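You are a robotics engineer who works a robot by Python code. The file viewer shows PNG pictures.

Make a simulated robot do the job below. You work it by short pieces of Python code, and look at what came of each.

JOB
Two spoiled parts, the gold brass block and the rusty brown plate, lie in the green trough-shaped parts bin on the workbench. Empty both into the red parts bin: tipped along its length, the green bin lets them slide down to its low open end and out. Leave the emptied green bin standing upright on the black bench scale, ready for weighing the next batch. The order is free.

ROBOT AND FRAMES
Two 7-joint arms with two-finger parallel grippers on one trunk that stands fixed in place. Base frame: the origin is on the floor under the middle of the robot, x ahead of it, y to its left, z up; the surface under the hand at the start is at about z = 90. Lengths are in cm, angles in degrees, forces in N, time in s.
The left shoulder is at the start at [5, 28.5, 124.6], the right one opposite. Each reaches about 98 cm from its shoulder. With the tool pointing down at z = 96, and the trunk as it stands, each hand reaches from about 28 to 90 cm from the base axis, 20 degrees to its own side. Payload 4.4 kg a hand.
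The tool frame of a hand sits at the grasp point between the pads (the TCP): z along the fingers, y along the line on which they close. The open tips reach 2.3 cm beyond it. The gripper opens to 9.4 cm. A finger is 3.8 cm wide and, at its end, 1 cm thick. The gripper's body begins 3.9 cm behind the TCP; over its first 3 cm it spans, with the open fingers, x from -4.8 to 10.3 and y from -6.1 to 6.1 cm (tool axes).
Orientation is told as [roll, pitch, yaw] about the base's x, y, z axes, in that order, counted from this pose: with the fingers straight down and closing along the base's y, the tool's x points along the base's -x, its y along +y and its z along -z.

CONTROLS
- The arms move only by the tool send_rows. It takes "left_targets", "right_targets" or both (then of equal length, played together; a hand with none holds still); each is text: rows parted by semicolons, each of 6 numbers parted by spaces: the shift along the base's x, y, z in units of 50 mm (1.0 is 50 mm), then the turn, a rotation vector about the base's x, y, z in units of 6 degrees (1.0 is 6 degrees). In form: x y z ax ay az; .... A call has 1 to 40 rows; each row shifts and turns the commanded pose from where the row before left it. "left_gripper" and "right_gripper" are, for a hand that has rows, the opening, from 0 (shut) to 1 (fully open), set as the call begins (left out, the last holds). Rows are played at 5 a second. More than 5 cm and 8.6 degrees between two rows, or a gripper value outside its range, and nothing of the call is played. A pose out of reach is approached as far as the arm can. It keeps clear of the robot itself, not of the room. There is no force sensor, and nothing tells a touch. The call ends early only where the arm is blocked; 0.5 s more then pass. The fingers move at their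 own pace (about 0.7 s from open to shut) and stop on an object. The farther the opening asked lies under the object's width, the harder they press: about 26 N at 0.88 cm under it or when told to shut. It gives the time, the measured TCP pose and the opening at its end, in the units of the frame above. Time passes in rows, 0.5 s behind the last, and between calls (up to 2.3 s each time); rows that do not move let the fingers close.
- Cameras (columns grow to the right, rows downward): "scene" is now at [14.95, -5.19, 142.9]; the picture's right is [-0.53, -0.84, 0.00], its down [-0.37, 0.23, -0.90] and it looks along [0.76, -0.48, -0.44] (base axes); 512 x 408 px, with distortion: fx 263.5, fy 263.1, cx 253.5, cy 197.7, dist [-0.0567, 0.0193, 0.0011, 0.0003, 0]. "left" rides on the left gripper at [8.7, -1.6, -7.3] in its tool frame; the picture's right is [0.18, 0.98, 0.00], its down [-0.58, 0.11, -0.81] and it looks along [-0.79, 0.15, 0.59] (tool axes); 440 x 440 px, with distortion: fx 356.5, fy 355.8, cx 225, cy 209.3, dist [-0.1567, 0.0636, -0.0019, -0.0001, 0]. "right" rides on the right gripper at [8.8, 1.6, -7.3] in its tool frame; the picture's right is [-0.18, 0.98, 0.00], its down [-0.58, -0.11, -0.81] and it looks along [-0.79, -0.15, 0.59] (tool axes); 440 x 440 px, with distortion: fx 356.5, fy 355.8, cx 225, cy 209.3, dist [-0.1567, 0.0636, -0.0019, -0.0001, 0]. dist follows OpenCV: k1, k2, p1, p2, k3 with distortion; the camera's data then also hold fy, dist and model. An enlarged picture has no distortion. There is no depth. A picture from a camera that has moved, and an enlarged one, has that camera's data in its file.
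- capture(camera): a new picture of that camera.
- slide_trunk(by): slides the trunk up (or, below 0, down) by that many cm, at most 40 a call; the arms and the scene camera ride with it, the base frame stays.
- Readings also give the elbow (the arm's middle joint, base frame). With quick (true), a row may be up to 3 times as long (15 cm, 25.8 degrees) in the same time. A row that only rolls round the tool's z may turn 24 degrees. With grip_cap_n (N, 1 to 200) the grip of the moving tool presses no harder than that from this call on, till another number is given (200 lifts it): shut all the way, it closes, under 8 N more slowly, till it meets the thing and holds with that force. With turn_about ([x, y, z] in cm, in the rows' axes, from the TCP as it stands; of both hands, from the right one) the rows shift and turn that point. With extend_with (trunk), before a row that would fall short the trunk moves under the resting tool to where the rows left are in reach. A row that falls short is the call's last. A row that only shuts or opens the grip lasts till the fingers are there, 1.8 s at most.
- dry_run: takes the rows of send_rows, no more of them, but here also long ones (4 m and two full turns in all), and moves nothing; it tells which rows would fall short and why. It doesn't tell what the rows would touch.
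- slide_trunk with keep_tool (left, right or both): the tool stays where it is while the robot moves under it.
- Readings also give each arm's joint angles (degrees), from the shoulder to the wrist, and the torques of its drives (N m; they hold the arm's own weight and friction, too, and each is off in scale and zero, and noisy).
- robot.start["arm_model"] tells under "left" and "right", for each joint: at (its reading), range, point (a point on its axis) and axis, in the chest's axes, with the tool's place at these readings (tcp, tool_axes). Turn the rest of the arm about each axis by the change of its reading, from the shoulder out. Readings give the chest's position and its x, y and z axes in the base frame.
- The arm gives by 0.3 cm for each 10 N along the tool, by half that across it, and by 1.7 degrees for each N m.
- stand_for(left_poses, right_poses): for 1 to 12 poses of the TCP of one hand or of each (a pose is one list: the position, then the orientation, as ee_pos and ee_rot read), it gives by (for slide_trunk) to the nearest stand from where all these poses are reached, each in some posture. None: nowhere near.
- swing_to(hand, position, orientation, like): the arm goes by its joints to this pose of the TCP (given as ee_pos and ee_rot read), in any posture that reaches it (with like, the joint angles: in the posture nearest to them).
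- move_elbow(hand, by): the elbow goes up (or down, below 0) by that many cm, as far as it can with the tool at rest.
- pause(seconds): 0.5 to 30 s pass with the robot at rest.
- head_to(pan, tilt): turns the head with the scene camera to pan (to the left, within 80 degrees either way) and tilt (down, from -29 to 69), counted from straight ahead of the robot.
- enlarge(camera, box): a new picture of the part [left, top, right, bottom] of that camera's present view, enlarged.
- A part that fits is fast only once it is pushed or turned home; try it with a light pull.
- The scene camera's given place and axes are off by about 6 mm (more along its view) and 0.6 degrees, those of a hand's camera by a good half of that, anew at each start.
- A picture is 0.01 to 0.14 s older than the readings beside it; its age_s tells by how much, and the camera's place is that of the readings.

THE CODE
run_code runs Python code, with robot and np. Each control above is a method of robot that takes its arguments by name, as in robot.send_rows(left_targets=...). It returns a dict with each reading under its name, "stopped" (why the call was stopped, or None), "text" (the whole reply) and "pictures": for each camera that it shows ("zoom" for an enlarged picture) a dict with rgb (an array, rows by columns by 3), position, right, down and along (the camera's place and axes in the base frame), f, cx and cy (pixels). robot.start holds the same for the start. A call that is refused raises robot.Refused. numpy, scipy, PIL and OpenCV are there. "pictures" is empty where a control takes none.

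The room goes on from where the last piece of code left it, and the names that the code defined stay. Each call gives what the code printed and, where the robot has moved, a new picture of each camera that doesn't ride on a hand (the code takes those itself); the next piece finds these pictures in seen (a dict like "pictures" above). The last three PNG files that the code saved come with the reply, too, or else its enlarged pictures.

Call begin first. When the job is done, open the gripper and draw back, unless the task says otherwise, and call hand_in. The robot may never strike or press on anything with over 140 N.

Request:
begin()

```text
The code runs in /workdir/runs/start0.
time_s: 0.0
left_ee_pos: [57.21, -5.75, 132.02]
left_ee_rot: [-0.1, -0.1, 0.0]
left_width: 9.39
left_joint angles: [102.7, 4.7, -73.3, 76.7, -81.2, 109.8, -104.5]
left_joint torques: [32.34, 1.15, 10.33, -1.69, -0.22, 0.09, -0.06]
left_elbow: [45.82, 30.17, 134.43]
right_ee_pos: [51.07, -48.77, 126.6]
right_ee_rot: [0.0, 0.0, 0.0]
right_width: 9.42
right_joint angles: [-18.2, 122.8, 22.3, 104.0, 120.3, -83.7, 23.9]
right_joint torques: [15.72, 17.9, 9.15, -6.6, 0.17, -0.15, -0.18]
right_elbow: [13.64, -63.28, 146.12]
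trunk travel left (down, up): [-32.5, 23.8]
chest position: [-0.15, 0.1, 124.48]
chest axes: [[1.0, 0.0, 0.0], [0.0, 1.0, 0.0], [0.0, 0.0, 1.0]]
head pan, tilt: [-32.3, 26.0]
at 0 s; pictures: scene
```

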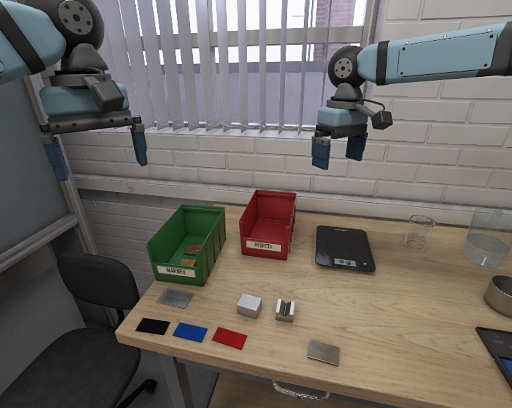

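```python
from PIL import Image
print(robot.start.keys())
print(robot.start['arm_model'])
for k,v in robot.start['pictures']['scene'].items():
    if k!='rgb': print(k,v)
r=robot.enlarge(camera='scene', box=[130,170,310,320])
Image.fromarray(r['pictures']['zoom']['rgb']).save('z1.png')
print(r['text'])
r=robot.capture(camera='left'); Image.fromarray(r['pictures']['left']['rgb']).save('l.png')
print({k:v for k,v in r['pictures']['left'].items() if k!='rgb'})
r=robot.capture(camera='right'); Image.fromarray(r['pictures']['right']['rgb']).save('r.png')
```

```text
dict_keys(['stopped', 'text', 'time_s', 'left_ee_pos', 'left_ee_rot', 'left_width', 'left_joint angles', 'left_joint torques', 'left_elbow', 'right_ee_pos', 'right_ee_rot', 'right_width', 'right_joint angles', 'right_joint torques', 'right_elbow', 'trunk travel left (down, up)', 'chest position', 'chest axes', 'head pan, tilt', 'pictures', 'arm_model'])
{'left': {'at': [102.67, 4.7, -73.33, 76.72, -81.15, 109.84, -104.55], 'range': [[-66.0, 170.0], [-23.0, 147.0], [-147.0, 147.0], [2.0, 144.0], [-164.0, 164.0], [-115.0, 115.0], [-172.0, 172.0]], 'point': [[5.0, 20.94, 0.0], [5.0, 28.5, 0.0], [17.25, 29.53, 2.75], [45.87, 30.03, 9.77], [50.78, 18.97, 14.4], [57.22, -5.79, 23.63], [57.22, -5.79, 18.13]], 'axis': [[0.0, -1.0, 0.0], [-0.2193, 0.0, 0.9757], [-0.9724, -0.0819, -0.2185], [0.233, -0.2859, -0.9295], [-0.2366, 0.9104, -0.3393], [0.9679, 0.2515, -0.0002], [0.0002, -0.0001, 1.0]], 'slides': [False, False, False, False, False, False, False], 'tcp': [57.21, -5.79, 7.43], 'tool_axes': [[-1.0, -0.0003, 0.0002], [-0.0003, 1.0, 0.0001], [-0.0002, 0.0001, -1.0]]}, 'right': {'at': [-18.18, 122.75, 22.29, 103.97, 120.34, -83.67, 23.88], 'range': [[-66.0, 170.0], [-23.0, 147.0], [-147.0, 147.0], [2.0, 144.0], [-164.0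, 164.0], [-115.0, 115.0], [-172.0, 172.0]], 'point': [[5.0, -20.94, 0.0], [5.0, -28.5, 0.0], [7.13, -39.1, 6.48], [14.05, -63.41, 21.62], [26.48, -59.8, 21.21], [51.2, -48.86, 18.21], [51.2, -48.86, 12.71]], 'axis': [[0.0, -1.0, 0.0], [-0.9501, 0.0, 0.3121], [0.1688, -0.841, 0.514], [-0.1175, 0.5006, 0.8577], [0.9089, 0.4022, -0.1102], [0.4047, -0.9144, 0.0002], [0.0001, -0.0002, -1.0]], 'slides': [False, False, False, False, False, False, False], 'tcp': [51.21, -48.86, 2.01], 'tool_axes': [[-1.0, 0.0, -0.0001], [0.0, 1.0, -0.0002], [0.0001, -0.0002, -1.0]]}}
position [ 14.95  -5.19 142.9 ]
right [-0.5347 -0.845   0.    ]
down [-0.3706  0.2345 -0.8987]
along [ 0.7594 -0.4806 -0.4386]
f 263.5
cx 253.5
cy 197.7
fy 263.1
dist [-0.0567  0.0193  0.0011  0.0003  0.    ]
model radial
age_s 0.025
2.67 times; it has an f, cx and cy of its own
{'position': array([ 48.44,  -7.55, 139.23]), 'right': array([-1.822e-01,  9.833e-01,  2.000e-04]), 'down': array([0.5817, 0.1076, 0.8063]), 'along': array([ 0.7928,  0.147 , -0.5916]), 'f': 356.5, 'cx': 225.0, 'cy': 209.3, 'fy': 355.8, 'dist': array([-1.567e-01,  6.360e-02, -1.900e-03, -1.000e-04,  0.000e+00]), 'model': 'radial', 'age_s': 0.043}
at 0 s; pictures: z1.png, l.png, r.png
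```

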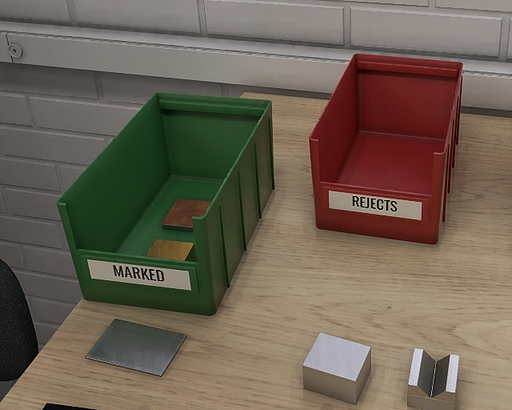

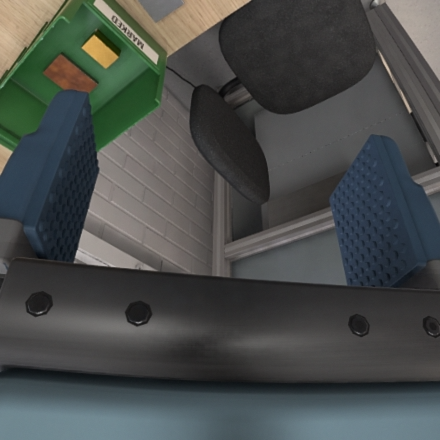

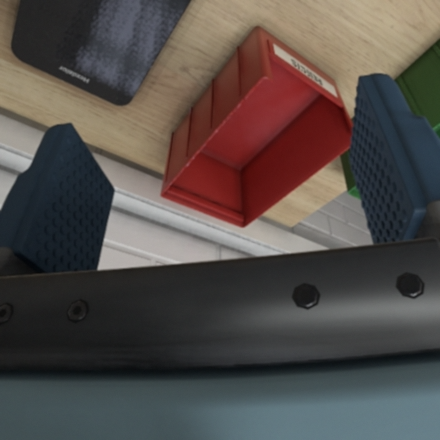

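```python
import cv2
from scipy.spatial.transform import Rotation as Rot
def Kd(p):
    K=np.array([[p['f'],0,p['cx']],[0,p.get('fy',p['f']),p['cy']],[0,0,1.]])
    d=np.array(p.get('dist',np.zeros(5)),float)
    return K,d
def ray(p,u,v):
    K,d=Kd(p)
    x,y=cv2.undistortPointsIter(np.array([[[u,v]]],float),K,d,None,None,(3,100,1e-9))[0,0]
    w=x*np.array(p['right'])+y*np.array(p['down'])+np.array(p['along'])
    return np.array(p['position'],float),w/np.linalg.norm(w)
def onz(p,u,v,z):
    o,w=ray(p,u,v); return o+w*(z-o[2])/w[2]
def proj(p,P):
    K,d=Kd(p)
    R=np.array([p['right'],p['down'],p['along']],float)
    Q=(np.atleast_2d(P)-np.array(p['position']))@R.T
    return cv2.projectPoints(Q.reshape(-1,1,3),np.zeros(3),np.zeros(3),K,d)[0].reshape(-1,2)
def tri(*obs):
    A=np.zeros((3,3));b=np.zeros(3);rs=[]
    for p,u,v in obs:
        o,w=ray(p,u,v);M=np.eye(3)-np.outer(w,w);A+=M;b+=M@o;rs.append((o,M))
    X=np.linalg.solve(A,b)
    return X,[round(float(np.linalg.norm(M@(X-o))),2) for o,M in rs]
PIC={}
def zoom(cam,box,name):
    r=robot.enlarge(camera=cam,box=box);p=r['pictures']['zoom'];PIC[name]=p
    Image.fromarray(p['rgb']).save(name+'.png');return p
def cap(cam,name,s=2):
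    r=robot.capture(camera=cam);p=r['pictures'][cam];PIC[name]=p
    im=Image.fromarray(p['rgb']); im.resize((im.width*s,im.height*s),Image.LANCZOS).save(name+'.png');return p
np.set_printoptions(precision=2,suppress=True)
a=zoom('scene',[140,195,240,295],'sg')
b=zoom('scene',[225,180,315,270],'sr')
c=zoom('left',[0,0,180,180],'lg')
for p in (a,b,c): print(p['rgb'].shape,{k:v for k,v in p.items() if k!='rgb'})
```

```text
(410, 512, 3) {'position': array([ 14.95,  -5.19, 142.9 ]), 'right': array([-0.53, -0.84,  0.  ]), 'down': array([-0.37,  0.23, -0.9 ]), 'along': array([ 0.76, -0.48, -0.44]), 'f': 1061.0, 'cx': 515.3, 'cy': 10.9, 'age_s': 0.025}
(410, 512, 3) {'position': array([ 14.95,  -5.19, 142.9 ]), 'right': array([-0.53, -0.84,  0.  ]), 'down': array([-0.37,  0.23, -0.9 ]), 'along': array([ 0.76, -0.48, -0.44]), 'f': 1190.6, 'cx': 180.8, 'cy': 80.3, 'age_s': 0.025}
(440, 440, 3) {'position': array([ 48.44,  -7.55, 139.23]), 'right': array([-0.18,  0.98,  0.  ]), 'down': array([0.58, 0.11, 0.81]), 'along': array([ 0.79,  0.15, -0.59]), 'f': 779.8, 'cx': 538.6, 'cy': 502.3, 'age_s': 0.043}
at 0 s; pictures: sg.png, sr.png, lg.png
```

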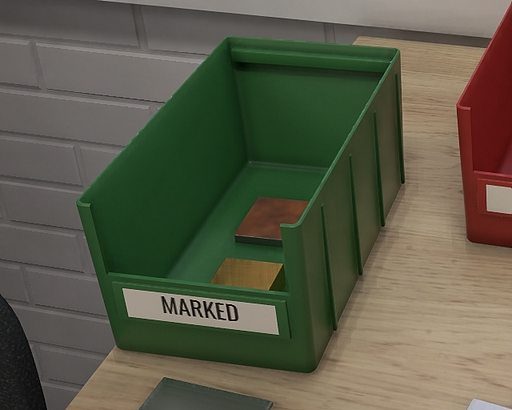

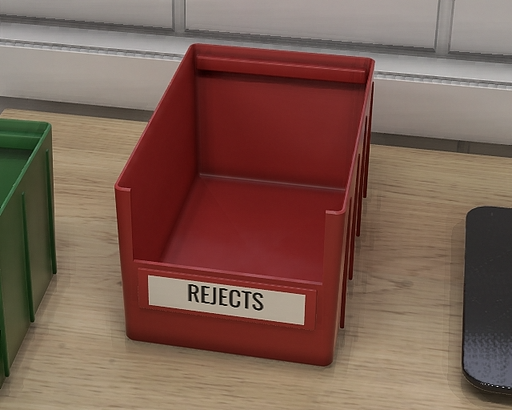

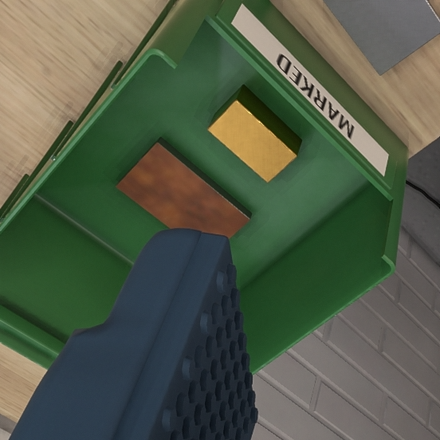

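```python
sg,sr,lg=PIC['sg'],PIC['sr'],PIC['lg']
print('G front-left top',tri((sg,79,202),(lg,396,270)))
print('G front-right top',tri((sg,300,227),(lg,152,49)))
print('plate',tri((sg,258,197),(lg,225,240)),tri((sg,235,236),(lg,252,216)))
print('gold',tri((sg,226,259),(lg,270,181)),tri((sg,283,263),(lg,208,128)))
for n,(u,v) in dict(fl=(117,348),fr=(316,372),br=(404,183)).items(): print(n,onz(sg,u,v,90))
for n,(u,v) in dict(fl=(127,338),fr=(332,365)).items(): print('red',n,onz(sr,u,v,90))
a=zoom('right',[150,10,380,240],'rr')
b=zoom('scene',[300,205,390,285],'ss')
c=zoom('right',[0,0,200,200],'rs')
```

```text
G front-left top (array([ 78.1 , -10.99, 101.38]), [0.49, 0.49])
G front-right top (array([ 68.06, -22.39, 101.14]), [0.34, 0.34])
plate (array([ 85.41, -24.25,  91.75]), [1.0, 1.0]) (array([ 84.79, -22.33,  89.35]), [0.5, 0.5])
gold (array([ 80.92, -20.47,  90.55]), [0.47, 0.47]) (array([ 77.62, -23.85,  90.97]), [0.42, 0.42])
fl [ 76.49 -11.68  90.  ]
fr [ 67.09 -22.39  90.  ]
br [ 83.33 -37.23  90.  ]
red fl [ 73.72 -37.91  90.  ]
red fr [ 63.75 -48.24  90.  ]
at 0 s; pictures: rr.png, ss.png, rs.png
```

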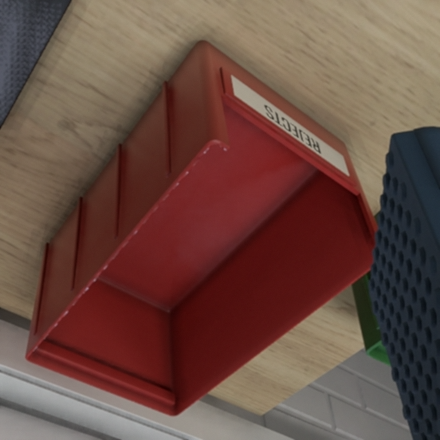

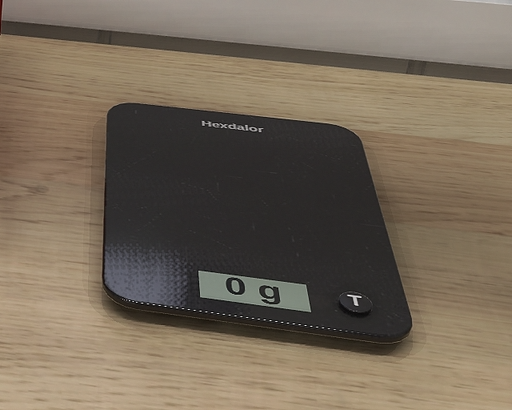

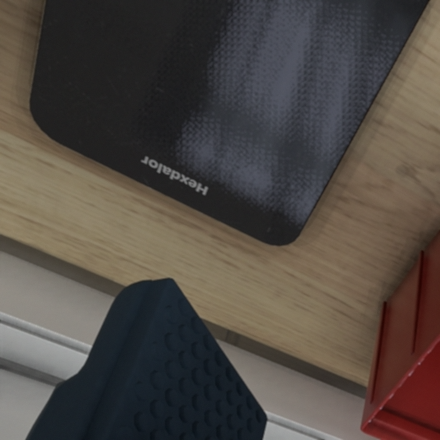

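```python
rr,ss,rs=PIC['rr'],PIC['ss'],PIC['rs']
print('R fr top',tri((sr,345,212),(rr,215,142)))
print('R br top',tri((sr,374,59),(rr,26,360)))
print('R bl top',tri((sr,191,44),(rr,177,415)))
print('R fr bot',tri((sr,331,365),(rr,203,41)))
print('R inner bl',tri((sr,200,176),(rr,172,311)))
print('Hexdalor',tri((ss,233,127),(rs,175,176)))
for n,(u,v) in dict(bl=(107,102),br=(358,126),fr=(415,340),fl=(101,300),T=(355,300),d1=(199,271),d2=(307,283),d3=(310,312)).items(): print(n,onz(ss,u,v,91.8))
for n,(u,v) in dict(fl=(79,202),fr=(300,227),bl=(228,38),br=(399,48)).items(): print('G',n,onz(sg,u,v,101.7))
for n,(u,v) in dict(fl=(115,186),fr=(345,212),bl=(191,44),br=(374,59)).items(): print('R',n,onz(sr,u,v,101.7))
r=robot.head_to(pan=-50,tilt=35)
cap('scene','s2')
```

```text
R fr top (array([ 62.52, -47.24, 103.31]), [0.1, 0.1])
R br top (array([ 78.27, -63.09, 103.6 ]), [0.08, 0.08])
R bl top (array([ 88.75, -52.92, 103.2 ]), [0.08, 0.08])
R fr bot (array([ 63.08, -47.33,  91.03]), [0.2, 0.2])
R inner bl (array([ 87.67, -53.  ,  91.6 ]), [0.19, 0.19])
Hexdalor (array([ 63.74, -71.81,  92.97]), [0.26, 0.26])
bl [ 71.76 -68.33  91.8 ]
br [ 60.   -80.99  91.8 ]
fr [ 44.46 -65.    91.8 ]
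fl [ 56.24 -52.62  91.8 ]
T [ 48.38 -65.05  91.8 ]
d1 [ 55.01 -59.41  91.8 ]
d2 [ 50.85 -63.95  91.8 ]
d3 [ 49.1  -61.99  91.8 ]
G fl [ 77.56 -11.43 101.7 ]
G fr [ 67.47 -22.51 101.7 ]
G bl [ 94.82 -27.13 101.7 ]
G br [ 85.52 -38.48 101.7 ]
R fl [ 75.04 -38.02 101.7 ]
R fr [ 64.32 -48.93 101.7 ]
R bl [ 91.71 -54.79 101.7 ]
R br [ 81.18 -65.83 101.7 ]
at 1 s; pictures: scene, s2.png
```

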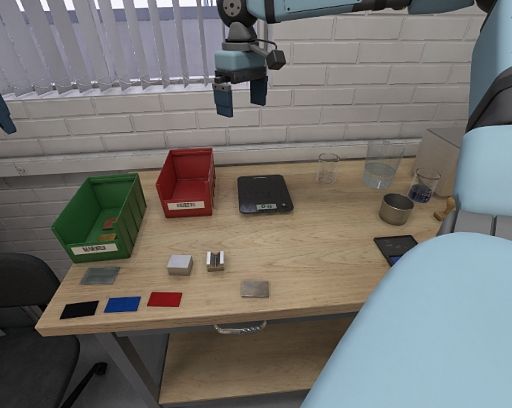

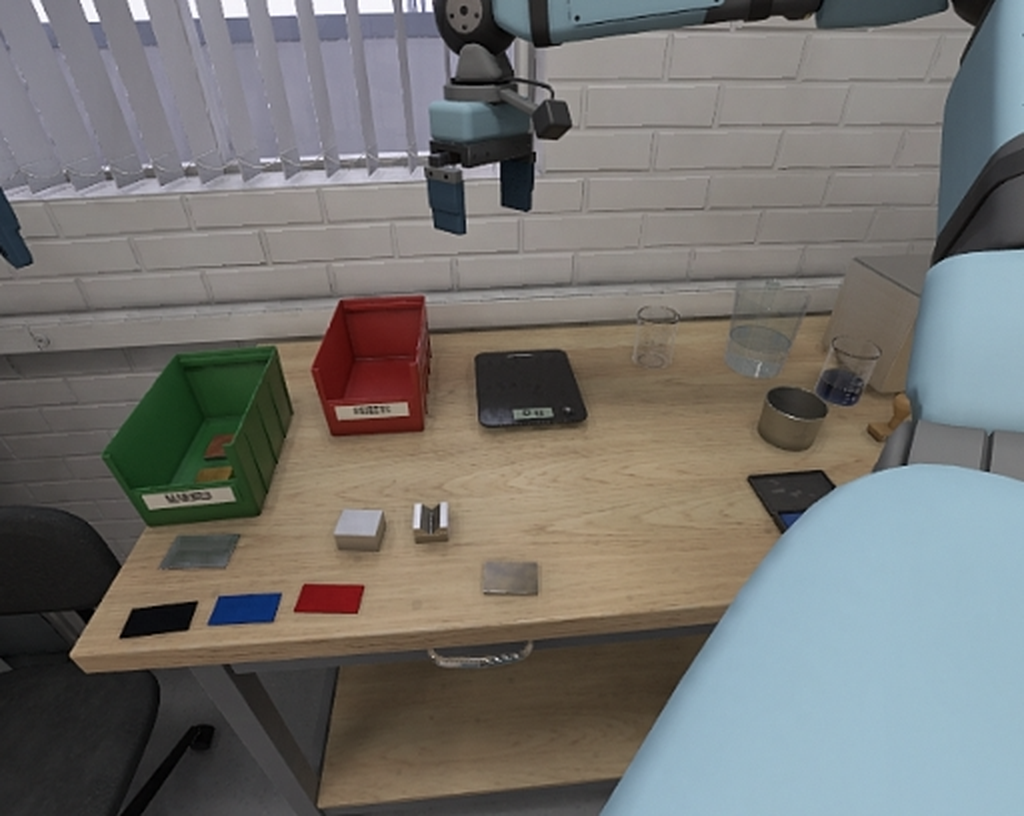

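```python
R0=np.diag([-1.,1,-1])
def Rm(rpy): return Rot.from_euler('xyz',rpy,degrees=True).as_matrix()@R0
def rpy(R): return Rot.from_matrix(R@R0.T).as_euler('xyz',degrees=True)
def rv(axis,deg): 
    axis=np.array(axis,float); return Rot.from_rotvec(axis/np.linalg.norm(axis)*np.radians(deg)).as_matrix()
ST={'r':r}
def upd(r): ST['r']=r; return r
def pose(h): 
    r=ST['r']; return np.array(r[h+'_ee_pos'],float),Rm(r[h+'_ee_rot'])
def show(h='right'):
    r=ST['r']; print(h,'t',r['time_s'],'pos',r[h+'_ee_pos'],'rot',r[h+'_ee_rot'],'w',r[h+'_width'],'\n  q',r[h+'_joint angles'],'tau',r[h+'_joint torques'],'elbow',r[h+'_elbow'],'chest',r['chest position'],'stop',r['stopped'])
def rows_from(ps):
    out=[]
    for (p0,Ra),(p1,Rb) in zip(ps[:-1],ps[1:]):
        d=(p1-p0)/5; w=np.degrees(Rot.from_matrix(Rb@Ra.T).as_rotvec())/6
        out.append(' '.join('%.4f'%x for x in np.r_[d,w]))
    return out
def interp(p0,Ra,p1,Rb,dl=2.5,da=5,smooth=True):
    w=Rot.from_matrix(Rb@Ra.T).as_rotvec()
    n=max(np.linalg.norm(p1-p0)/dl,np.degrees(np.linalg.norm(w))/da,1)
    n=int(np.ceil(n*(1.3 if smooth else 1)))
    t=np.linspace(0,1,n+1)
    if smooth: t=0.5*t+0.5*(3*t**2-2*t**3)
    return [(p0+(p1-p0)*s,Rot.from_rotvec(w*s).as_matrix()@Ra) for s in t]
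def play(h,ps,grip=None,**kw):
    rows=rows_from(ps)
    for i in range(0,len(rows),40):
        a={h+'_targets':'; '.join(rows[i:i+40])}
        if grip is not None: a[h+'_gripper']=grip
        r=upd(robot.send_rows(**a,**kw))
        if r['stopped']: print('STOPPED',r['stopped']); break
    return r
def goto(h,p,R=None,grip=None,dl=2.5,da=5,**kw):
    p0,Ra=pose(h); R=Ra if R is None else R
    r=play(h,interp(p0,Ra,np.array(p,float),R,dl,da),grip,**kw); show(h); return r
def dry(h,ps):
    r=robot.dry_run(**{h+'_targets':'; '.join(rows_from(ps))}); print(r['text']); return r
print(r['text'])
ANG=-44
U=np.array([np.cos(np.radians(ANG)),np.sin(np.radians(ANG)),0]);V=np.array([-U[1],U[0],0]);Z=np.array([0,0,1.])
def uv(P): P=np.array(P); return np.array([P@U,P@V,P[2]])
def W(u,v,z): return u*U+v*V+z*Z
def Rt(head,lean):
    # camera on far side; tool leans forward (points along heading) by lean
    Rz=rv([0,0,1],head); return Rz@rv([0,1,0],-lean)@Rm([0,0,180])
print(Rt(-44,30),rpy(Rt(-44,30)))
p0,Ra=pose('right')
dry('right',[(p0,Ra),(p0,Rm([0,0,70])),(p0,Rm([0,0,136])),(np.array([65,-45,126.]),Rt(-44,30)),(np.array([72,-28,122.]),Rt(-44,10))])
```

```text
time_s: 1.2
left_ee_pos: [57.21, -5.75, 132.02]
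left_ee_rot: [-0.1, -0.1, 0.0]
left_width: 9.39
left_joint angles: [102.7, 4.7, -73.3, 76.7, -81.2, 109.8, -104.6]
left_joint torques: [31.83, 3.52, 10.18, -2.02, -0.01, 0.12, -0.12]
left_elbow: [45.82, 30.17, 134.43]
right_ee_pos: [51.07, -48.77, 126.6]
right_ee_rot: [0.0, 0.0, 0.0]
right_width: 9.42
right_joint angles: [-18.2, 122.8, 22.3, 104.0, 120.3, -83.7, 23.9]
right_joint torques: [15.75, 17.8, 9.21, -6.46, 0.2, -0.15, -0.21]
right_elbow: [13.64, -63.28, 146.12]
trunk travel left (down, up): [-32.5, 23.8]
chest position: [-0.15, 0.1, 124.48]
chest axes: [[1.0, 0.0, 0.0], [0.0, 1.0, 0.0], [0.0, 0.0, 1.0]]
head pan, tilt: [-50.0, 35.0]
[[ 0.62 -0.69  0.36]
 [-0.6  -0.72 -0.35]
 [ 0.5  -0.   -0.87]] [  0.  30. 136.]
every row is in reach
at 1 s; pictures: scene
```

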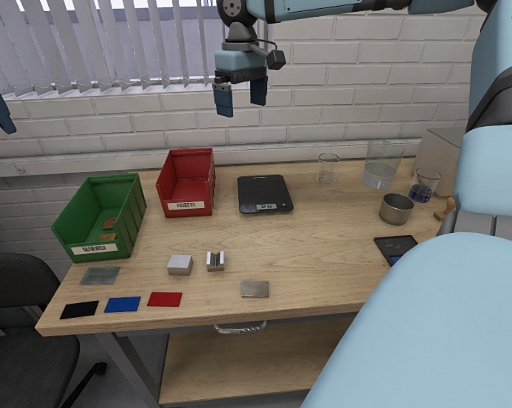

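```python
print('bench corner',[uv(x) for x in [tri((sg,358,37),(rr,262,413))[0]]])
goto('left',[52,18,130])
p0,Ra=pose('right')
goto('right',p0,Rm([0,0,68]),da=7)
goto('right',W(72,-5,122),Rt(-44,35),da=7)
cap('right','v1')
goto('right',W(76,17,122),Rt(-44,35))
cap('right','v2')
robot.head_to(pan=-36,tilt=30)
```

```text
bench corner [array([109.89,  43.6 ,  90.47])]
left t 4.2 pos [51.88, 18.11, 130.14] rot [-0.2, -0.1, 0.0] w 9.39 
  q [111.0, 39.6, -85.2, 105.6, -69.1, 102.6, -110.9] tau [27.08, -0.2, 10.44, -3.61, 0.0, 0.22, -0.19] elbow [36.41, 54.02, 136.59] chest [-0.17, 0.13, 124.49] stop None
right t 7.2 pos [51.15, -48.86, 126.48] rot [0.1, -0.1, 68.2] w 9.42 
  q [-23.1, 117.8, 31.0, 104.0, 116.0, -88.7, -41.6] tau [15.47, 17.49, 9.9, -5.55, 0.09, -0.21, -0.21] elbow [14.65, -65.01, 142.59] chest [-0.15, 0.1, 124.49] stop None
right t 10.5 pos [48.44, -53.7, 122.1] rot [-0.4, 35.0, 135.7] w 9.42 
  q [-9.9, 101.8, 20.2, 123.2, 70.7, -86.0, -98.6] tau [11.86, 21.31, 9.8, -4.28, -0.41, 0.01, -0.17] elbow [8.28, -69.32, 133.44] chest [-0.05, 0.04, 124.72] stop None
right t 13.4 pos [66.36, -40.34, 122.12] rot [0.3, 34.9, 136.0] w 9.42 
  q [-43.4, 138.1, 39.1, 99.5, 84.6, -70.5, -86.4] tau [24.24, 8.73, 8.65, -6.61, -0.53, -0.08, -0.15] elbow [27.94, -55.37, 146.9] chest [0.05, -0.04, 124.49] stop None
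at 15 s; pictures: scene, v1.png, v2.png
```

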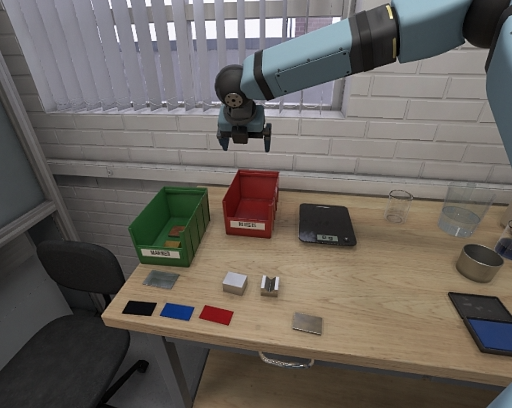

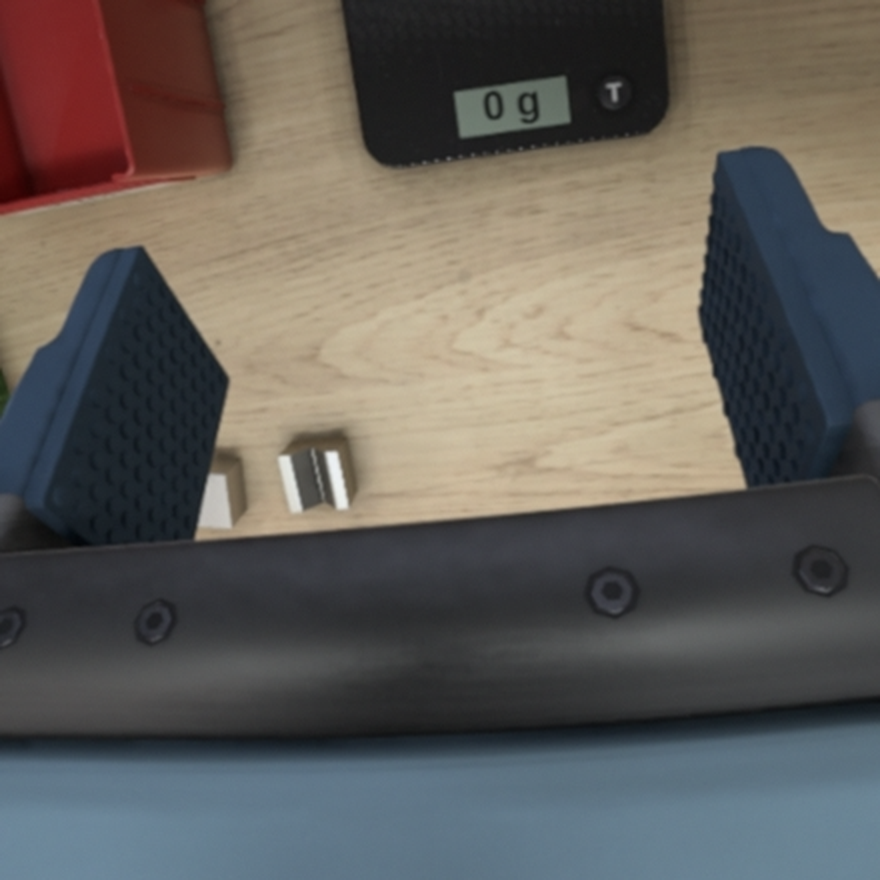

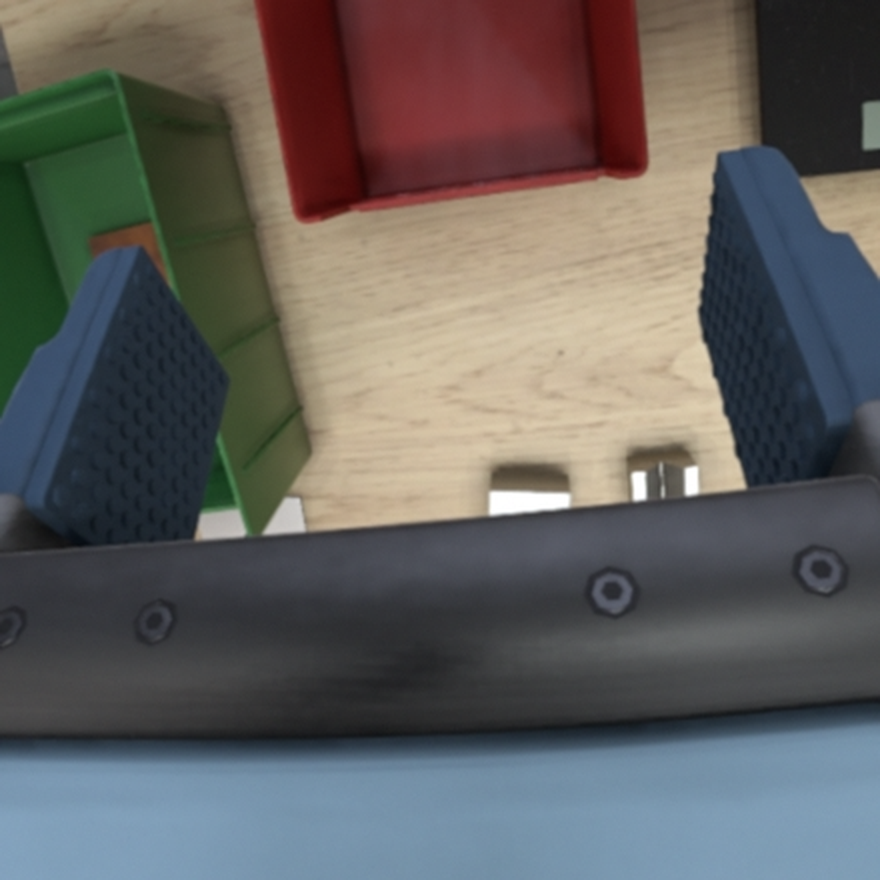

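```python
upd(robot.pause(seconds=0.5))
goto('right',W(80,17,126),Rt(-44,62))
cap('right','v3')
goto('right',W(74,36,124),Rt(-44,50))
cap('right','v4')
goto('right',W(78,37,116),Rt(-44,15))
cap('right','v5')
```

```text
right t 17.1 pos [69.37, -43.31, 125.88] rot [-0.5, 62.2, 135.9] w 9.42 
  q [-44.7, 137.3, 39.5, 101.6, 54.1, -74.9, -75.2] tau [24.47, 9.61, 8.91, -6.5, -0.64, -0.45, -0.18] elbow [28.49, -56.35, 146.1] chest [0.05, -0.02, 124.47] stop None
right t 19.3 pos [76.09, -30.91, 124.52] rot [-0.1, 53.5, 136.2] w 9.42 
  q [-66.6, 146.6, 68.0, 86.2, 56.4, -87.2, -83.5] tau [29.85, 3.98, 9.75, -5.09, -0.79, -0.16, -0.18] elbow [38.46, -50.08, 138.24] chest [0.04, 0.03, 124.7] stop None
right t 19.9 pos [75.92, -30.88, 124.22] rot [0.2, 52.3, 136.2] w 9.42 
  q [-66.8, 146.6, 68.2, 85.8, 57.6, -87.1, -84.0] tau [29.48, 3.1, 10.44, -5.04, -0.6, -0.17, -0.23] elbow [38.27, -50.1, 137.98] chest [0.04, 0.04, 124.7] stop None
at 20 s; pictures: scene, v3.png, v4.png, v5.png
```

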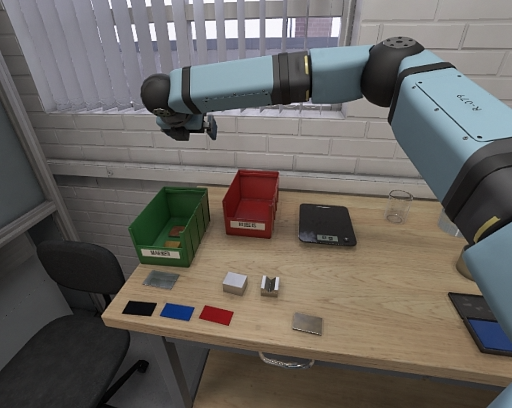

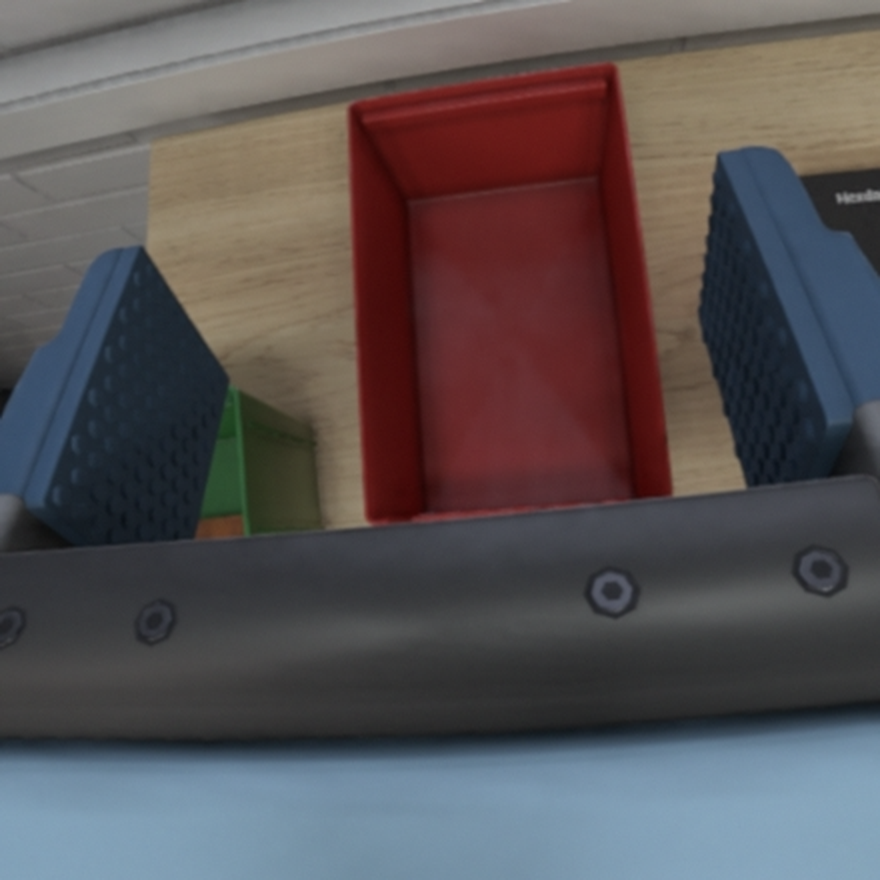

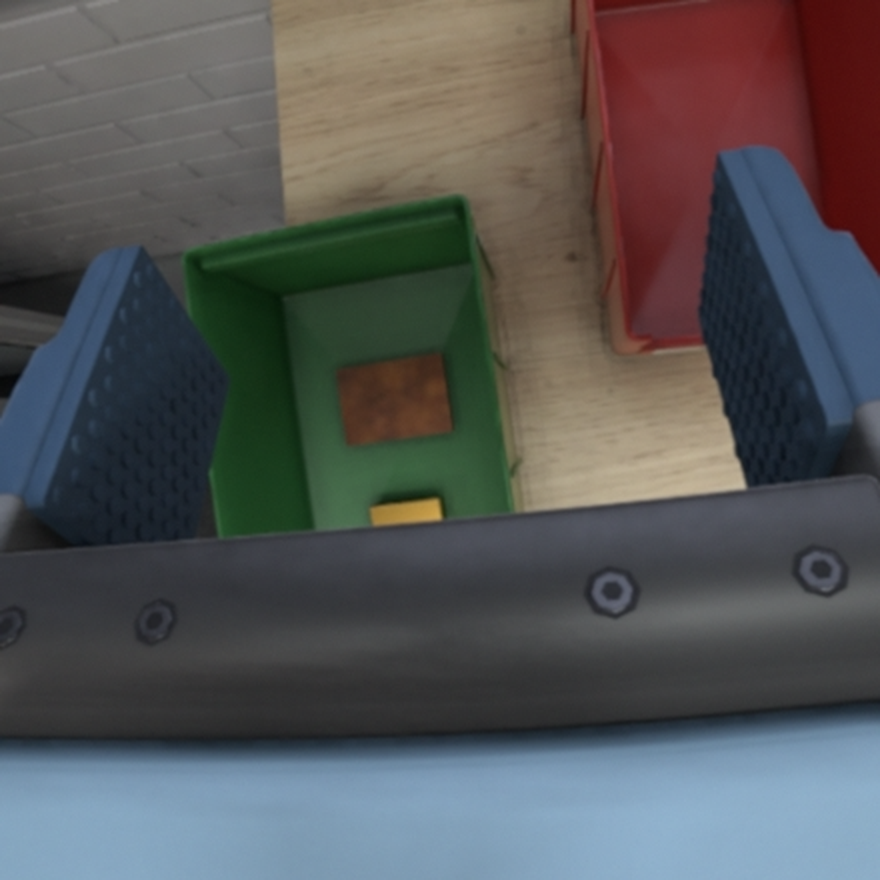

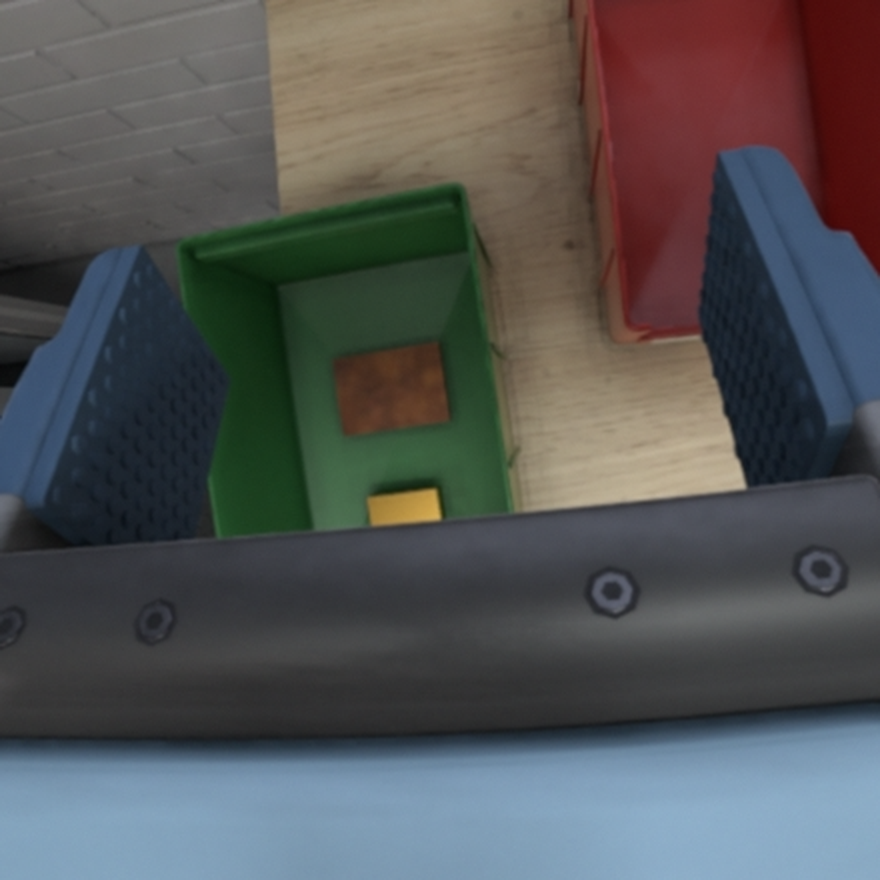

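```python
print(ST['r']['text'])
AM=robot.start['arm_model']
def fk(h,q,chest=(0,0,124.5),full=False):
    m=AM[h]; R=np.eye(3); t=np.zeros(3); pts=[]
    for i in range(7):
        a=np.array(m['axis'][i]);p=np.array(m['point'][i])
        pts.append(R@p+t+np.array(chest))
        Ri=rv(a,q[i]-m['at'][i])
        t=t+R@(p-Ri@p); R=R@Ri
    P=R@np.array(m['tcp'])+t+np.array(chest); Rr=R@np.array(m['tool_axes']).T
    return (P,Rr,pts) if full else (P,Rr)
P,Rr=fk('right',ST['r']['right_joint angles'],ST['r']['chest position']);print(P,rpy(Rr))
from scipy.optimize import least_squares
def ik(h,P,R,q0,chest=(0,0,124.5),wq=0.002,mid=0.0):
    rg=np.array(AM[h]['range']);q0=np.clip(np.array(q0,float),rg[:,0]+1.1,rg[:,1]-1.1)
    c=rg.mean(1);hw=(rg[:,1]-rg[:,0])/2
    def f(q):
        p,Rq=fk(h,q,chest)
        return np.r_[p-P,np.degrees(Rot.from_matrix(Rq@R.T).as_rotvec())*0.5,wq*(q-q0),mid*((q-c)/hw)**3]
    s=least_squares(f,q0,bounds=(rg[:,0]+1,rg[:,1]-1))
    return s.x,np.linalg.norm(s.fun[:6])
v1,v2,v3,v4,v5=[PIC['v%d'%i] for i in range(1,6)]
def T(*o): 
    X,e=tri(*o); return uv(X),e
print('R bl top',T((v3,349/2,104/2),(rr,177,415)),T((v3,349/2,104/2),(sr,191,44)))
print('R br top',T((v3,616/2,63/2),(rr,26,360)),T((v3,616/2,63/2),(sr,374,59)))
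print('R fr top',T((v3,672/2,495/2),(v2,647/2,175/2),(v1,130/2,180/2),(rr,215,142)))
print('R fl top',T((v3,366/2,523/2),(v2,298/2,221/2)))
print('G br top',T((v3,236/2,387/2),(v2,113/2,69/2),(v4,466/2,195/2)),T((v2,113/2,69/2),(v4,466/2,195/2),(sg,399,48)))
print('G bl top',T((v4,184/2,252/2),(sg,228,38)))
print('G fr top',T((v2,254/2,535/2),(sg,300,227)),T((v2,254/2,535/2),(lg,152,49)))
print('bench corner',T((v3,151/2,142/2),(rr,262,413)),T((v3,151/2,142/2),(sg,358,37)))
print('T',T((v1,614/2,92/2),(ss,355,300)))
```

```text
time_s: 19.9
left_ee_pos: [51.97, 18.05, 130.0]
left_ee_rot: [-0.1, -0.1, 0.0]
left_width: 9.39
left_joint angles: [110.9, 39.5, -85.2, 105.6, -69.1, 102.6, -110.8]
left_joint torques: [26.89, -1.63, 9.57, -3.13, -0.13, 0.11, -0.14]
left_elbow: [36.23, 53.92, 136.94]
right_ee_pos: [75.92, -30.88, 124.22]
right_ee_rot: [0.2, 52.3, 136.2]
right_width: 9.42
right_joint angles: [-66.8, 146.6, 68.2, 85.8, 57.6, -87.1, -84.0]
right_joint torques: [29.48, 3.1, 10.44, -5.04, -0.6, -0.17, -0.23]
right_elbow: [38.27, -50.1, 137.98]
right hand out of reach, approached as far as the arm can: row 1 (row 1: joint 1, 2 at its end (1 is at the shoulder); short by 0.4 cm and 1.0 degrees)
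right joints allow a turn about the tool's z of: [250.0, -80.0]
trunk travel left (down, up): [-32.5, 23.8]
chest position: [0.04, 0.04, 124.7]
chest axes: [[1.0, 0.0, -0.0002], [0.0, 1.0, 0.0001], [0.0002, -0.0001, 1.0]]
head pan, tilt: [-36.0, 30.0]
[ 75.98 -30.82 124.35] [  0.21  52.24 136.33]
R bl top (array([102.2,  24.9, 101.7]), [0.12, 0.12]) (array([101.08,  24.14, 103.12]), [0.42, 0.42])
R br top (array([101.7 ,   9.76, 102.19]), [0.19, 0.19]) (array([101.19,   9.47, 102.89]), [0.52, 0.52])
R fr top (array([ 78.06,  10.32, 102.76]), [0.22, 0.1, 0.51, 0.47])
R fl top (array([78.35, 25.97, 99.9 ]), [0.01, 0.01])
G br top (array([ 86.07,  31.86, 102.7 ]), [0.09, 0.06, 0.03]) (array([ 86.1 ,  31.53, 102.93]), [0.21, 0.32, 0.52])
G bl top (array([ 85.69,  46.09, 102.59]), [0.47, 0.47])
G fr top (array([ 63.66,  30.7 , 102.26]), [0.3, 0.3]) (array([ 63.54,  31.22, 102.13]), [0.11, 0.11])
bench corner (array([111.89,  46.07,  88.35]), [0.27, 0.27]) (array([109.79,  44.03,  90.79]), [0.53, 0.53])
T (array([ 78.46, -12.09,  93.03]), [0.61, 0.61])
at 20 s; pictures: none, as the robot has not moved
```

```python
def onplane(p,u,v,n,d):
    o,w=ray(p,u,v); return o+w*(d-o@n)/(w@n)
for px in [(323,205),(335,328),(351,155),(361,273),(375,112),(383,225),(397,75),(403,182),(300,227),(399,48),(316,372)]:
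    print(px,uv(onplane(sg,*px,V,31.0)))
for px in [(246,467),(301,408),(222,358),(277,320),(180,240),(254,228),(137,120),(230,127),(113,69),(254,535),(310,455)]:
    print('v2',px,uv(onplane(v2,px[0]/2,px[1]/2,V,31.3)))
def binpose(theta,uf,zf,vc=17.3,s=12.2,h=9.5):
    c,sn=np.cos(np.radians(theta)),np.sin(np.radians(theta))
    return W(uf+s*c-h*sn,vc-7.3,zf+s*sn+h*c),Rt(-44,theta)
path=[(W(75.7,31.3,116),Rt(-44,0)),(W(75.7,31.3,99.5),Rt(-44,0)),(W(75.7,31.3,115),Rt(-44,0)),binpose(0,78,105),binpose(30,86,105),binpose(60,94,105),binpose(90,100,105),binpose(120,99,111),binpose(135,98,113.5),binpose(90,90,108),binpose(45,80,108),(W(82,-7,115),Rt(-44,0)),(W(82,-7,115),Rt(-134,0)),(W(82,-7,102),Rt(-134,0))]
for seed in ([110,25,-120,70,80,-90,-90],[110,25,-120,70,-100,90,90],[80,25,-80,70,60,-90,-90]):
  for ch in (124.5,135):
    q=seed;print('seed',seed,ch)
    for P,R in path:
        q,e=ik('right',P,R,q,chest=(0,0,ch),mid=0.05)
        print('  ',uv(P),np.round(q).astype(int),round(e,2),fk('right',q,(0,0,ch),True)[2][3])
```

```text
403, 182) [85.25 31.   90.5 ]
(300, 227) [ 64.85  31.   101.14]
(399, 48) [ 86.11  31.   102.89]
(316, 372) [64.86 31.   88.88]
v2 (246, 467) [ 66.69  31.3  100.55]
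v2 (301, 408) [66.68 31.3  90.75]
v2 (222, 358) [ 72.45  31.3  100.07]
v2 (277, 320) [72.65 31.3  91.43]
v2 (180, 240) [ 78.51  31.3  101.41]
v2 (254, 228) [78.32 31.3  91.86]
v2 (137, 120) [ 83.86  31.3  102.75]
v2 (230, 127) [84.12 31.3  92.24]
v2 (113, 69) [ 85.87  31.3  103.77]
v2 (254, 535) [ 63.32  31.3  101.74]
v2 (310, 455) [63.52 31.3  91.1 ]
seed [110, 25, -120, 70, 80, -90, -90] 124.5
   [ 75.7  31.3 116. ] [ 103   32 -104   64  103  -89 -105] 0.0 [ 40.87 -48.92 132.52]
   [75.7 31.3 99.5] [  91   31 -106   64   98  -77 -105] 0.0 [ 41.9  -48.66 124.69]
   [ 75.7  31.3 115. ] [ 102   32 -102   64  102  -89 -105] 0.0 [ 40.97 -49.09 131.6 ]
   [ 90.2  10.  114.5] [ 103   52 -104   62   99  -90 -126] 0.0 [ 32.08 -60.18 130.08]
   [ 91.82  10.   119.33] [ 108   56 -105   77   72  -79 -114] 0.0 [ 28.84 -62.4  131.59]
   [ 91.87  10.   120.32] [ 106   60 -107   90   38  -73  -97] 0.0 [ 26.79 -64.01 130.15]
   [ 90.5  10.  117.2] [  98   61 -111   96    0  -78  -75] 0.0 [ 26.99 -64.26 126.92]
   [ 84.67  10.   116.82] [  92   59 -115   98  -33  -96  -67] 0.0 [ 28.09 -63.64 124.5 ]
   [ 82.66  10.   115.41] [  87   57 -115   94  -48 -104  -65] 0.0 [ 29.2  -62.83 122.44]
   [ 80.5  10.  120.2] [  95   64 -102  112   -1  -92  -82] 0.0 [ 25.07 -65.43 125.77]
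   [ 81.91  10.   123.34] [ 100   63  -88  101   52  -92 -102] 0.0 [ 25.69 -64.93 128.04]
   [ 82.  -7. 115.] [  95   79  -87   92   91  -98 -123] 0.0 [ 15.17 -69.29 125.49]
   [ 82.  -7. 115.] [ 95  79 -87  92  91 -98 -33] 0.0 [ 15.15 -69.29 125.53]
   [ 82.  -7. 102.] [ 85  79 -93  92  89 -82 -33] 0.0 [ 15.1 -69.3 123.5]
seed [110, 25, -120, 70, 80, -90, -90] 135
   [ 75.7  31.3 116. ] [  96   32 -106   65  100  -81 -104] 0.0 [ 41.5  -49.11 138.29]
   [75.7 31.3 99.5] [  83   28 -107   58   96  -69 -107] 0.0 [ 42.54 -46.67 129.64]
   [ 75.7  31.3 115. ] [  94   32 -104   65   98  -81 -104] 0.0 [ 41.53 -49.2  137.16]
   [ 90.2  10.  114.5] [  94   52 -104   62   97  -82 -126] 0.0 [ 32.49 -60.29 136.31]
   [ 91.82  10.   119.33] [  98   57 -105   78   68  -71 -109] 0.0 [ 29.19 -62.76 137.98]
   [ 91.87  10.   120.32] [  95   60 -106   89   31  -69  -88] 0.0 [ 27.62 -63.92 136.49]
   [ 90.5  10.  117.2] [  87   58 -111   91   -7  -79  -66] 0.0 [ 28.73 -63.15 133.02]
   [ 84.67  10.   116.82] [  81   55 -114   91  -36 -100  -59] 0.0 [ 30.25 -61.74 129.98]
   [ 82.66  10.   115.41] [  76   52 -114   85  -50 -109  -58] 0.0 [ 31.27 -60.44 127.41]
   [ 80.5  10.  120.2] [  83   62 -102  108   -9  -92  -74] 0.0 [ 26.21 -64.67 131.83]
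   [ 81.91  10.   123.34] [ 88  64 -88 103  45 -85 -95] 0.0 [ 25.27 -65.33 134.47]
   [ 82.  -7. 115.] [  82   79  -86   93   88  -86 -123] 0.0 [ 14.86 -69.36 133.81]
   [ 82.  -7. 115.] [ 82  79 -86  93  88 -86 -33] 0.0 [ 14.84 -69.36 133.77]
   [ 82.  -7. 102.] [ 72  76 -91  88  86 -71 -33] 0.0 [ 16.79 -68.67 131.06]
seed [110, 25, -120, 70, -100, 90, 90] 124.5
   [ 75.7  31.3 116. ] [ 104   32 -104   64  -76   89   75] 0.0 [ 40.86 -48.89 132.66]
   [75.7 31.3 99.5] [  92   31 -107   64  -81   76   75] 0.0 [ 41.93 -48.6  124.95]
   [ 75.7  31.3 115. ] [ 103   32 -104   64  -77   88   75] 0.0 [ 40.93 -49.02 131.98]
   [ 90.2  10.  114.5] [ 104   51 -105   62  -80   90   53] 0.0 [ 32.07 -60.12 130.48]
   [ 91.82  10.   119.33] [ 109   56 -107   77 -107   78   66] 0.0 [ 28.8  -62.33 132.07]
   [ 91.87  10.   120.32] [ 108   60 -109   90 -141   73   84] 0.0 [ 26.78 -63.92 130.76]
   [ 90.5  10.  117.2] [ 122   48 -146   94 -163   77  121] 2.17 [ 30.33 -59.11 138.27]
   [ 84.67  10.   116.82] [ 115   36 -146   94 -163  108  134] 11.67 [ 37.03 -52.3  137.75]
   [ 82.66  10.   115.41] [ 110   32 -146   88 -163  114  139] 15.94 [ 39.65 -49.54 135.65]
   [ 80.5  10.  120.2] [ 129   50 -146  111 -163   89  120] 1.17 [ 27.63 -60.17 140.41]
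   [ 81.91  10.   123.34] [ 130   58 -128  101 -116   78   87] 0.0 [ 24.05 -63.22 138.63]
   [ 82.  -7. 115.] [ 125   77 -123   92  -82   91   57] 0.0 [ 14.72 -69.03 130.08]
   [ 82.  -7. 115.] [ 124   77 -122   92  -83   92  147] 0.0 [ 14.72 -69.05 129.88]
   [ 82.  -7. 102.] [ 111   77 -124   92  -86   76  147] 0.0 [ 15.81 -69.02 127.5 ]
seed [110, 25, -120, 70, -100, 90, 90] 135
   [ 75.7  31.3 116. ] [  96   32 -106   65  -80   81   76] 0.0 [ 41.51 -49.08 138.42]
   [75.7 31.3 99.5] [  83   28 -108   58  -84   69   73] 0.0 [ 42.6  -46.61 129.86]
   [ 75.7  31.3 115. ] [  95   32 -105   65  -81   80   76] 0.0 [ 41.56 -49.12 137.52]
   [ 90.2  10.  114.5] [  95   52 -105   62  -82   81   54] 0.0 [ 32.53 -60.23 136.69]
   [ 91.82  10.   119.33] [  99   57 -107   78 -112   71   71] 0.0 [ 29.23 -62.69 138.45]
   [ 91.87  10.   120.32] [  97   60 -109   89 -149   69   93] 0.0 [ 27.72 -63.82 137.12]
   [ 90.5  10.  117.2] [ 110   44 -146   89 -163   79  129] 3.84 [ 34.79 -56.73 144.14]
   [ 84.67  10.   116.82] [ 102   32 -146   86 -163  112  143] 11.8 [ 40.71 -49.98 140.65]
   [ 82.66  10.   115.41] [  96   28 -146   75 -163  114  148] 15.7 [ 42.58 -47.24 137.09]
   [ 80.5  10.  120.2] [ 116   46 -146  107 -163   93  130] 3.16 [ 32.82 -57.73 146.82]
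   [ 81.91  10.   123.34] [ 121   58 -131  103 -125   72   96] 0.0 [ 25.8  -63.41 145.81]
   [ 82.  -7. 115.] [ 115   77 -125   93  -85   79   57] 0.0 [ 15.41 -69.09 138.53]
   [ 82.  -7. 115.] [ 113   77 -123   93  -85   80  147] 0.0 [ 15.35 -69.12 138.25]
   [ 82.  -7. 102.] [  98   73 -124   88  -86   64  147] 0.0 [ 18.71 -68.24 135.83]
seed [80, 25, -80, 70, 60, -90, -90] 124.5
   [ 75.7  31.3 116. ] [  87   31  -72   64   80 -104 -105] 0.0 [ 41.89 -48.63 123.16]
   [75.7 31.3 99.5] [  76   32  -76   64   76  -90 -105] 0.0 [ 40.82 -48.81 115.96]
   [ 75.7  31.3 115. ] [  88   32  -75   64   82 -102 -104] 0.0 [ 41.74 -48.92 123.43]
   [ 90.2  10.  114.5] [  88   51  -75   62   83 -100 -126] 0.0 [ 32.67 -60.15 123.8 ]
   [ 91.82  10.   119.33] [  91   57  -78   77   61  -88 -118] 0.0 [ 29.71 -62.51 125.2 ]
   [ 91.87  10.   120.32] [  88   61  -82   90   32  -78 -104] 0.0 [ 27.13 -64.25 124.09]
   [ 90.5  10.  117.2] [ 81  62 -88  96  -6 -78 -84] 0.0 [ 26.11 -64.72 121.24]
   [ 84.67  10.   116.82] [ 76  61 -94  98 -40 -91 -74] 0.0 [ 26.29 -64.36 119.1 ]
   [ 82.66  10.   115.41] [ 73  59 -95  94 -56 -98 -70] 0.0 [ 27.08 -63.59 117.47]
   [ 80.5  10.  120.2] [ 80  64 -84 112  -5 -91 -89] 0.0 [ 24.64 -65.52 121.12]
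   [ 81.91  10.   123.34] [  86   62  -70  101   46  -97 -106] 0.0 [ 26.68 -64.52 123.54]
   [ 82.  -7. 115.] [  80   78  -68   92   88 -101 -123] 0.0 [ 15.53 -69.19 123.33]
   [ 82.  -7. 115.] [  80   78  -69   92   88 -101  -33] 0.0 [ 15.51 -69.2  123.38]
   [ 82.  -7. 102.] [ 70  78 -75  92  86 -86 -33] 0.0 [ 14.87 -69.26 121.46]
seed [80, 25, -80, 70, 60, -90, -90] 135
   [ 75.7  31.3 116. ] [  79   32  -74   65   77  -96 -105] 0.0 [ 41.13 -49.07 128.72]
   [75.7 31.3 99.5] [  69   29  -77   58   73  -82 -108] 0.0 [ 40.41 -46.95 121.8 ]
   [ 75.7  31.3 115. ] [  79   32  -75   65   78  -94 -105] 0.0 [ 41.09 -49.15 128.74]
   [ 90.2  10.  114.5] [  78   52  -75   62   81  -92 -126] 0.0 [ 32.09 -60.23 129.79]
   [ 91.82  10.   119.33] [  80   57  -77   78   57  -80 -114] 0.0 [ 28.99 -62.83 131.27]
   [ 91.87  10.   120.32] [ 77  61 -81  89  24 -74 -97] 0.0 [ 26.84 -64.11 130.19]
   [ 90.5  10.  117.2] [ 70  59 -87  91 -14 -77 -76] 0.0 [ 26.7  -63.64 127.12]
   [ 84.67  10.   116.82] [ 65  57 -92  91 -46 -94 -66] 0.0 [ 27.33 -62.55 124.52]
   [ 82.66  10.   115.41] [  62   54  -93   85  -60 -102  -64] 0.0 [ 28.19 -61.27 122.51]
   [ 80.5  10.  120.2] [ 67  62 -83 108 -14 -91 -81] 0.0 [ 24.7  -64.77 126.98]
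   [ 81.91  10.   123.34] [  73   63  -69  103   39  -90 -101] 0.0 [ 25.36 -64.9  129.7 ]
   [ 82.  -7. 115.] [  66   78  -67   93   85  -90 -123] 0.0 [ 14.75 -69.25 131.53]
   [ 82.  -7. 115.] [ 66  78 -66  93  85 -90 -33] 0.0 [ 14.74 -69.25 131.47]
   [ 82.  -7. 102.] [ 56  75 -72  88  82 -76 -33] 0.0 [ 15.97 -68.56 128.46]
at 20 s; pictures: none, as the robot has not moved
```

```python
goto('right',W(76,17,124),Rt(-44,45))
goto('right',W(72,-10,122),Rt(-44,15))
P,Rr=pose('right')
q,e=ik('right',W(72,-5,122),Rt(-44,15),[95,78,-87,100,80,-95,-115]);print(q,e)
try:
    upd(robot.swing_to(hand='right',position=list(W(72,-5,122)),orientation=list(rpy(Rt(-44,15))),like=[float(x) for x in q]));show()
    print(ST['r']['text'])
except robot.Refused as ex: print(ex)
```

```text
right t 21.9 pos [66.42, -40.41, 124.23] rot [-0.4, 45.0, 136.2] w 9.42 
  q [-52.4, 131.4, 55.0, 102.5, 66.9, -81.9, -84.4] tau [23.37, 8.92, 9.93, -5.76, -0.5, -0.32, -0.21] elbow [28.54, -59.0, 141.32] chest [-0.0, 0.07, 124.71] stop None
right t 25.2 pos [44.92, -57.34, 121.75] rot [-0.2, 15.1, 135.9] w 9.42 
  q [-32.8, 90.6, 52.0, 116.1, 84.6, -101.6, -111.7] tau [10.59, 20.13, 9.68, -2.68, -0.12, -0.08, -0.16] elbow [7.28, -70.5, 125.54] chest [-0.06, -0.01, 124.36] stop None
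[ 100.75   82.71  -82.09  114.3    84.18 -102.42 -106.72] 0.0001832107189487021
right t 31.6 pos [48.37, -53.53, 122.13] rot [-0.1, 15.1, 135.8] w 9.42 
  q [-67.7, 97.7, 87.0, 113.7, 85.7, -102.2, -106.5] tau [13.76, 8.59, 8.83, -2.83, -0.21, 0.29, -0.2] elbow [11.97, -69.74, 126.18] chest [0.07, -0.1, 123.47] stop None
time_s: 31.6
left_ee_pos: [51.95, 18.05, 130.01]
left_ee_rot: [-0.1, -0.2, 0.0]
left_width: 9.39
left_joint angles: [112.7, 39.2, -85.8, 104.7, -67.9, 102.9, -111.3]
left_joint torques: [26.02, -0.93, 8.62, -2.6, -0.21, 0.06, -0.19]
left_elbow: [36.42, 53.19, 136.66]
right_ee_pos: [48.37, -53.53, 122.13]
right_ee_rot: [-0.1, 15.1, 135.8]
right_width: 9.42
right_joint angles: [-67.7, 97.7, 87.0, 113.7, 85.7, -102.2, -106.5]
right_joint torques: [13.76, 8.59, 8.83, -2.83, -0.21, 0.29, -0.2]
right_elbow: [11.97, -69.74, 126.18]
trunk travel left (down, up): [-31.0, 25.4]
chest position: [0.07, -0.1, 123.47]
chest axes: [[1.0, 0.0001, 0.0002], [-0.0001, 1.0, -0.0001], [-0.0002, 0.0001, 1.0]]
head pan, tilt: [-36.0, 30.0]
at 32 s; pictures: scene
```

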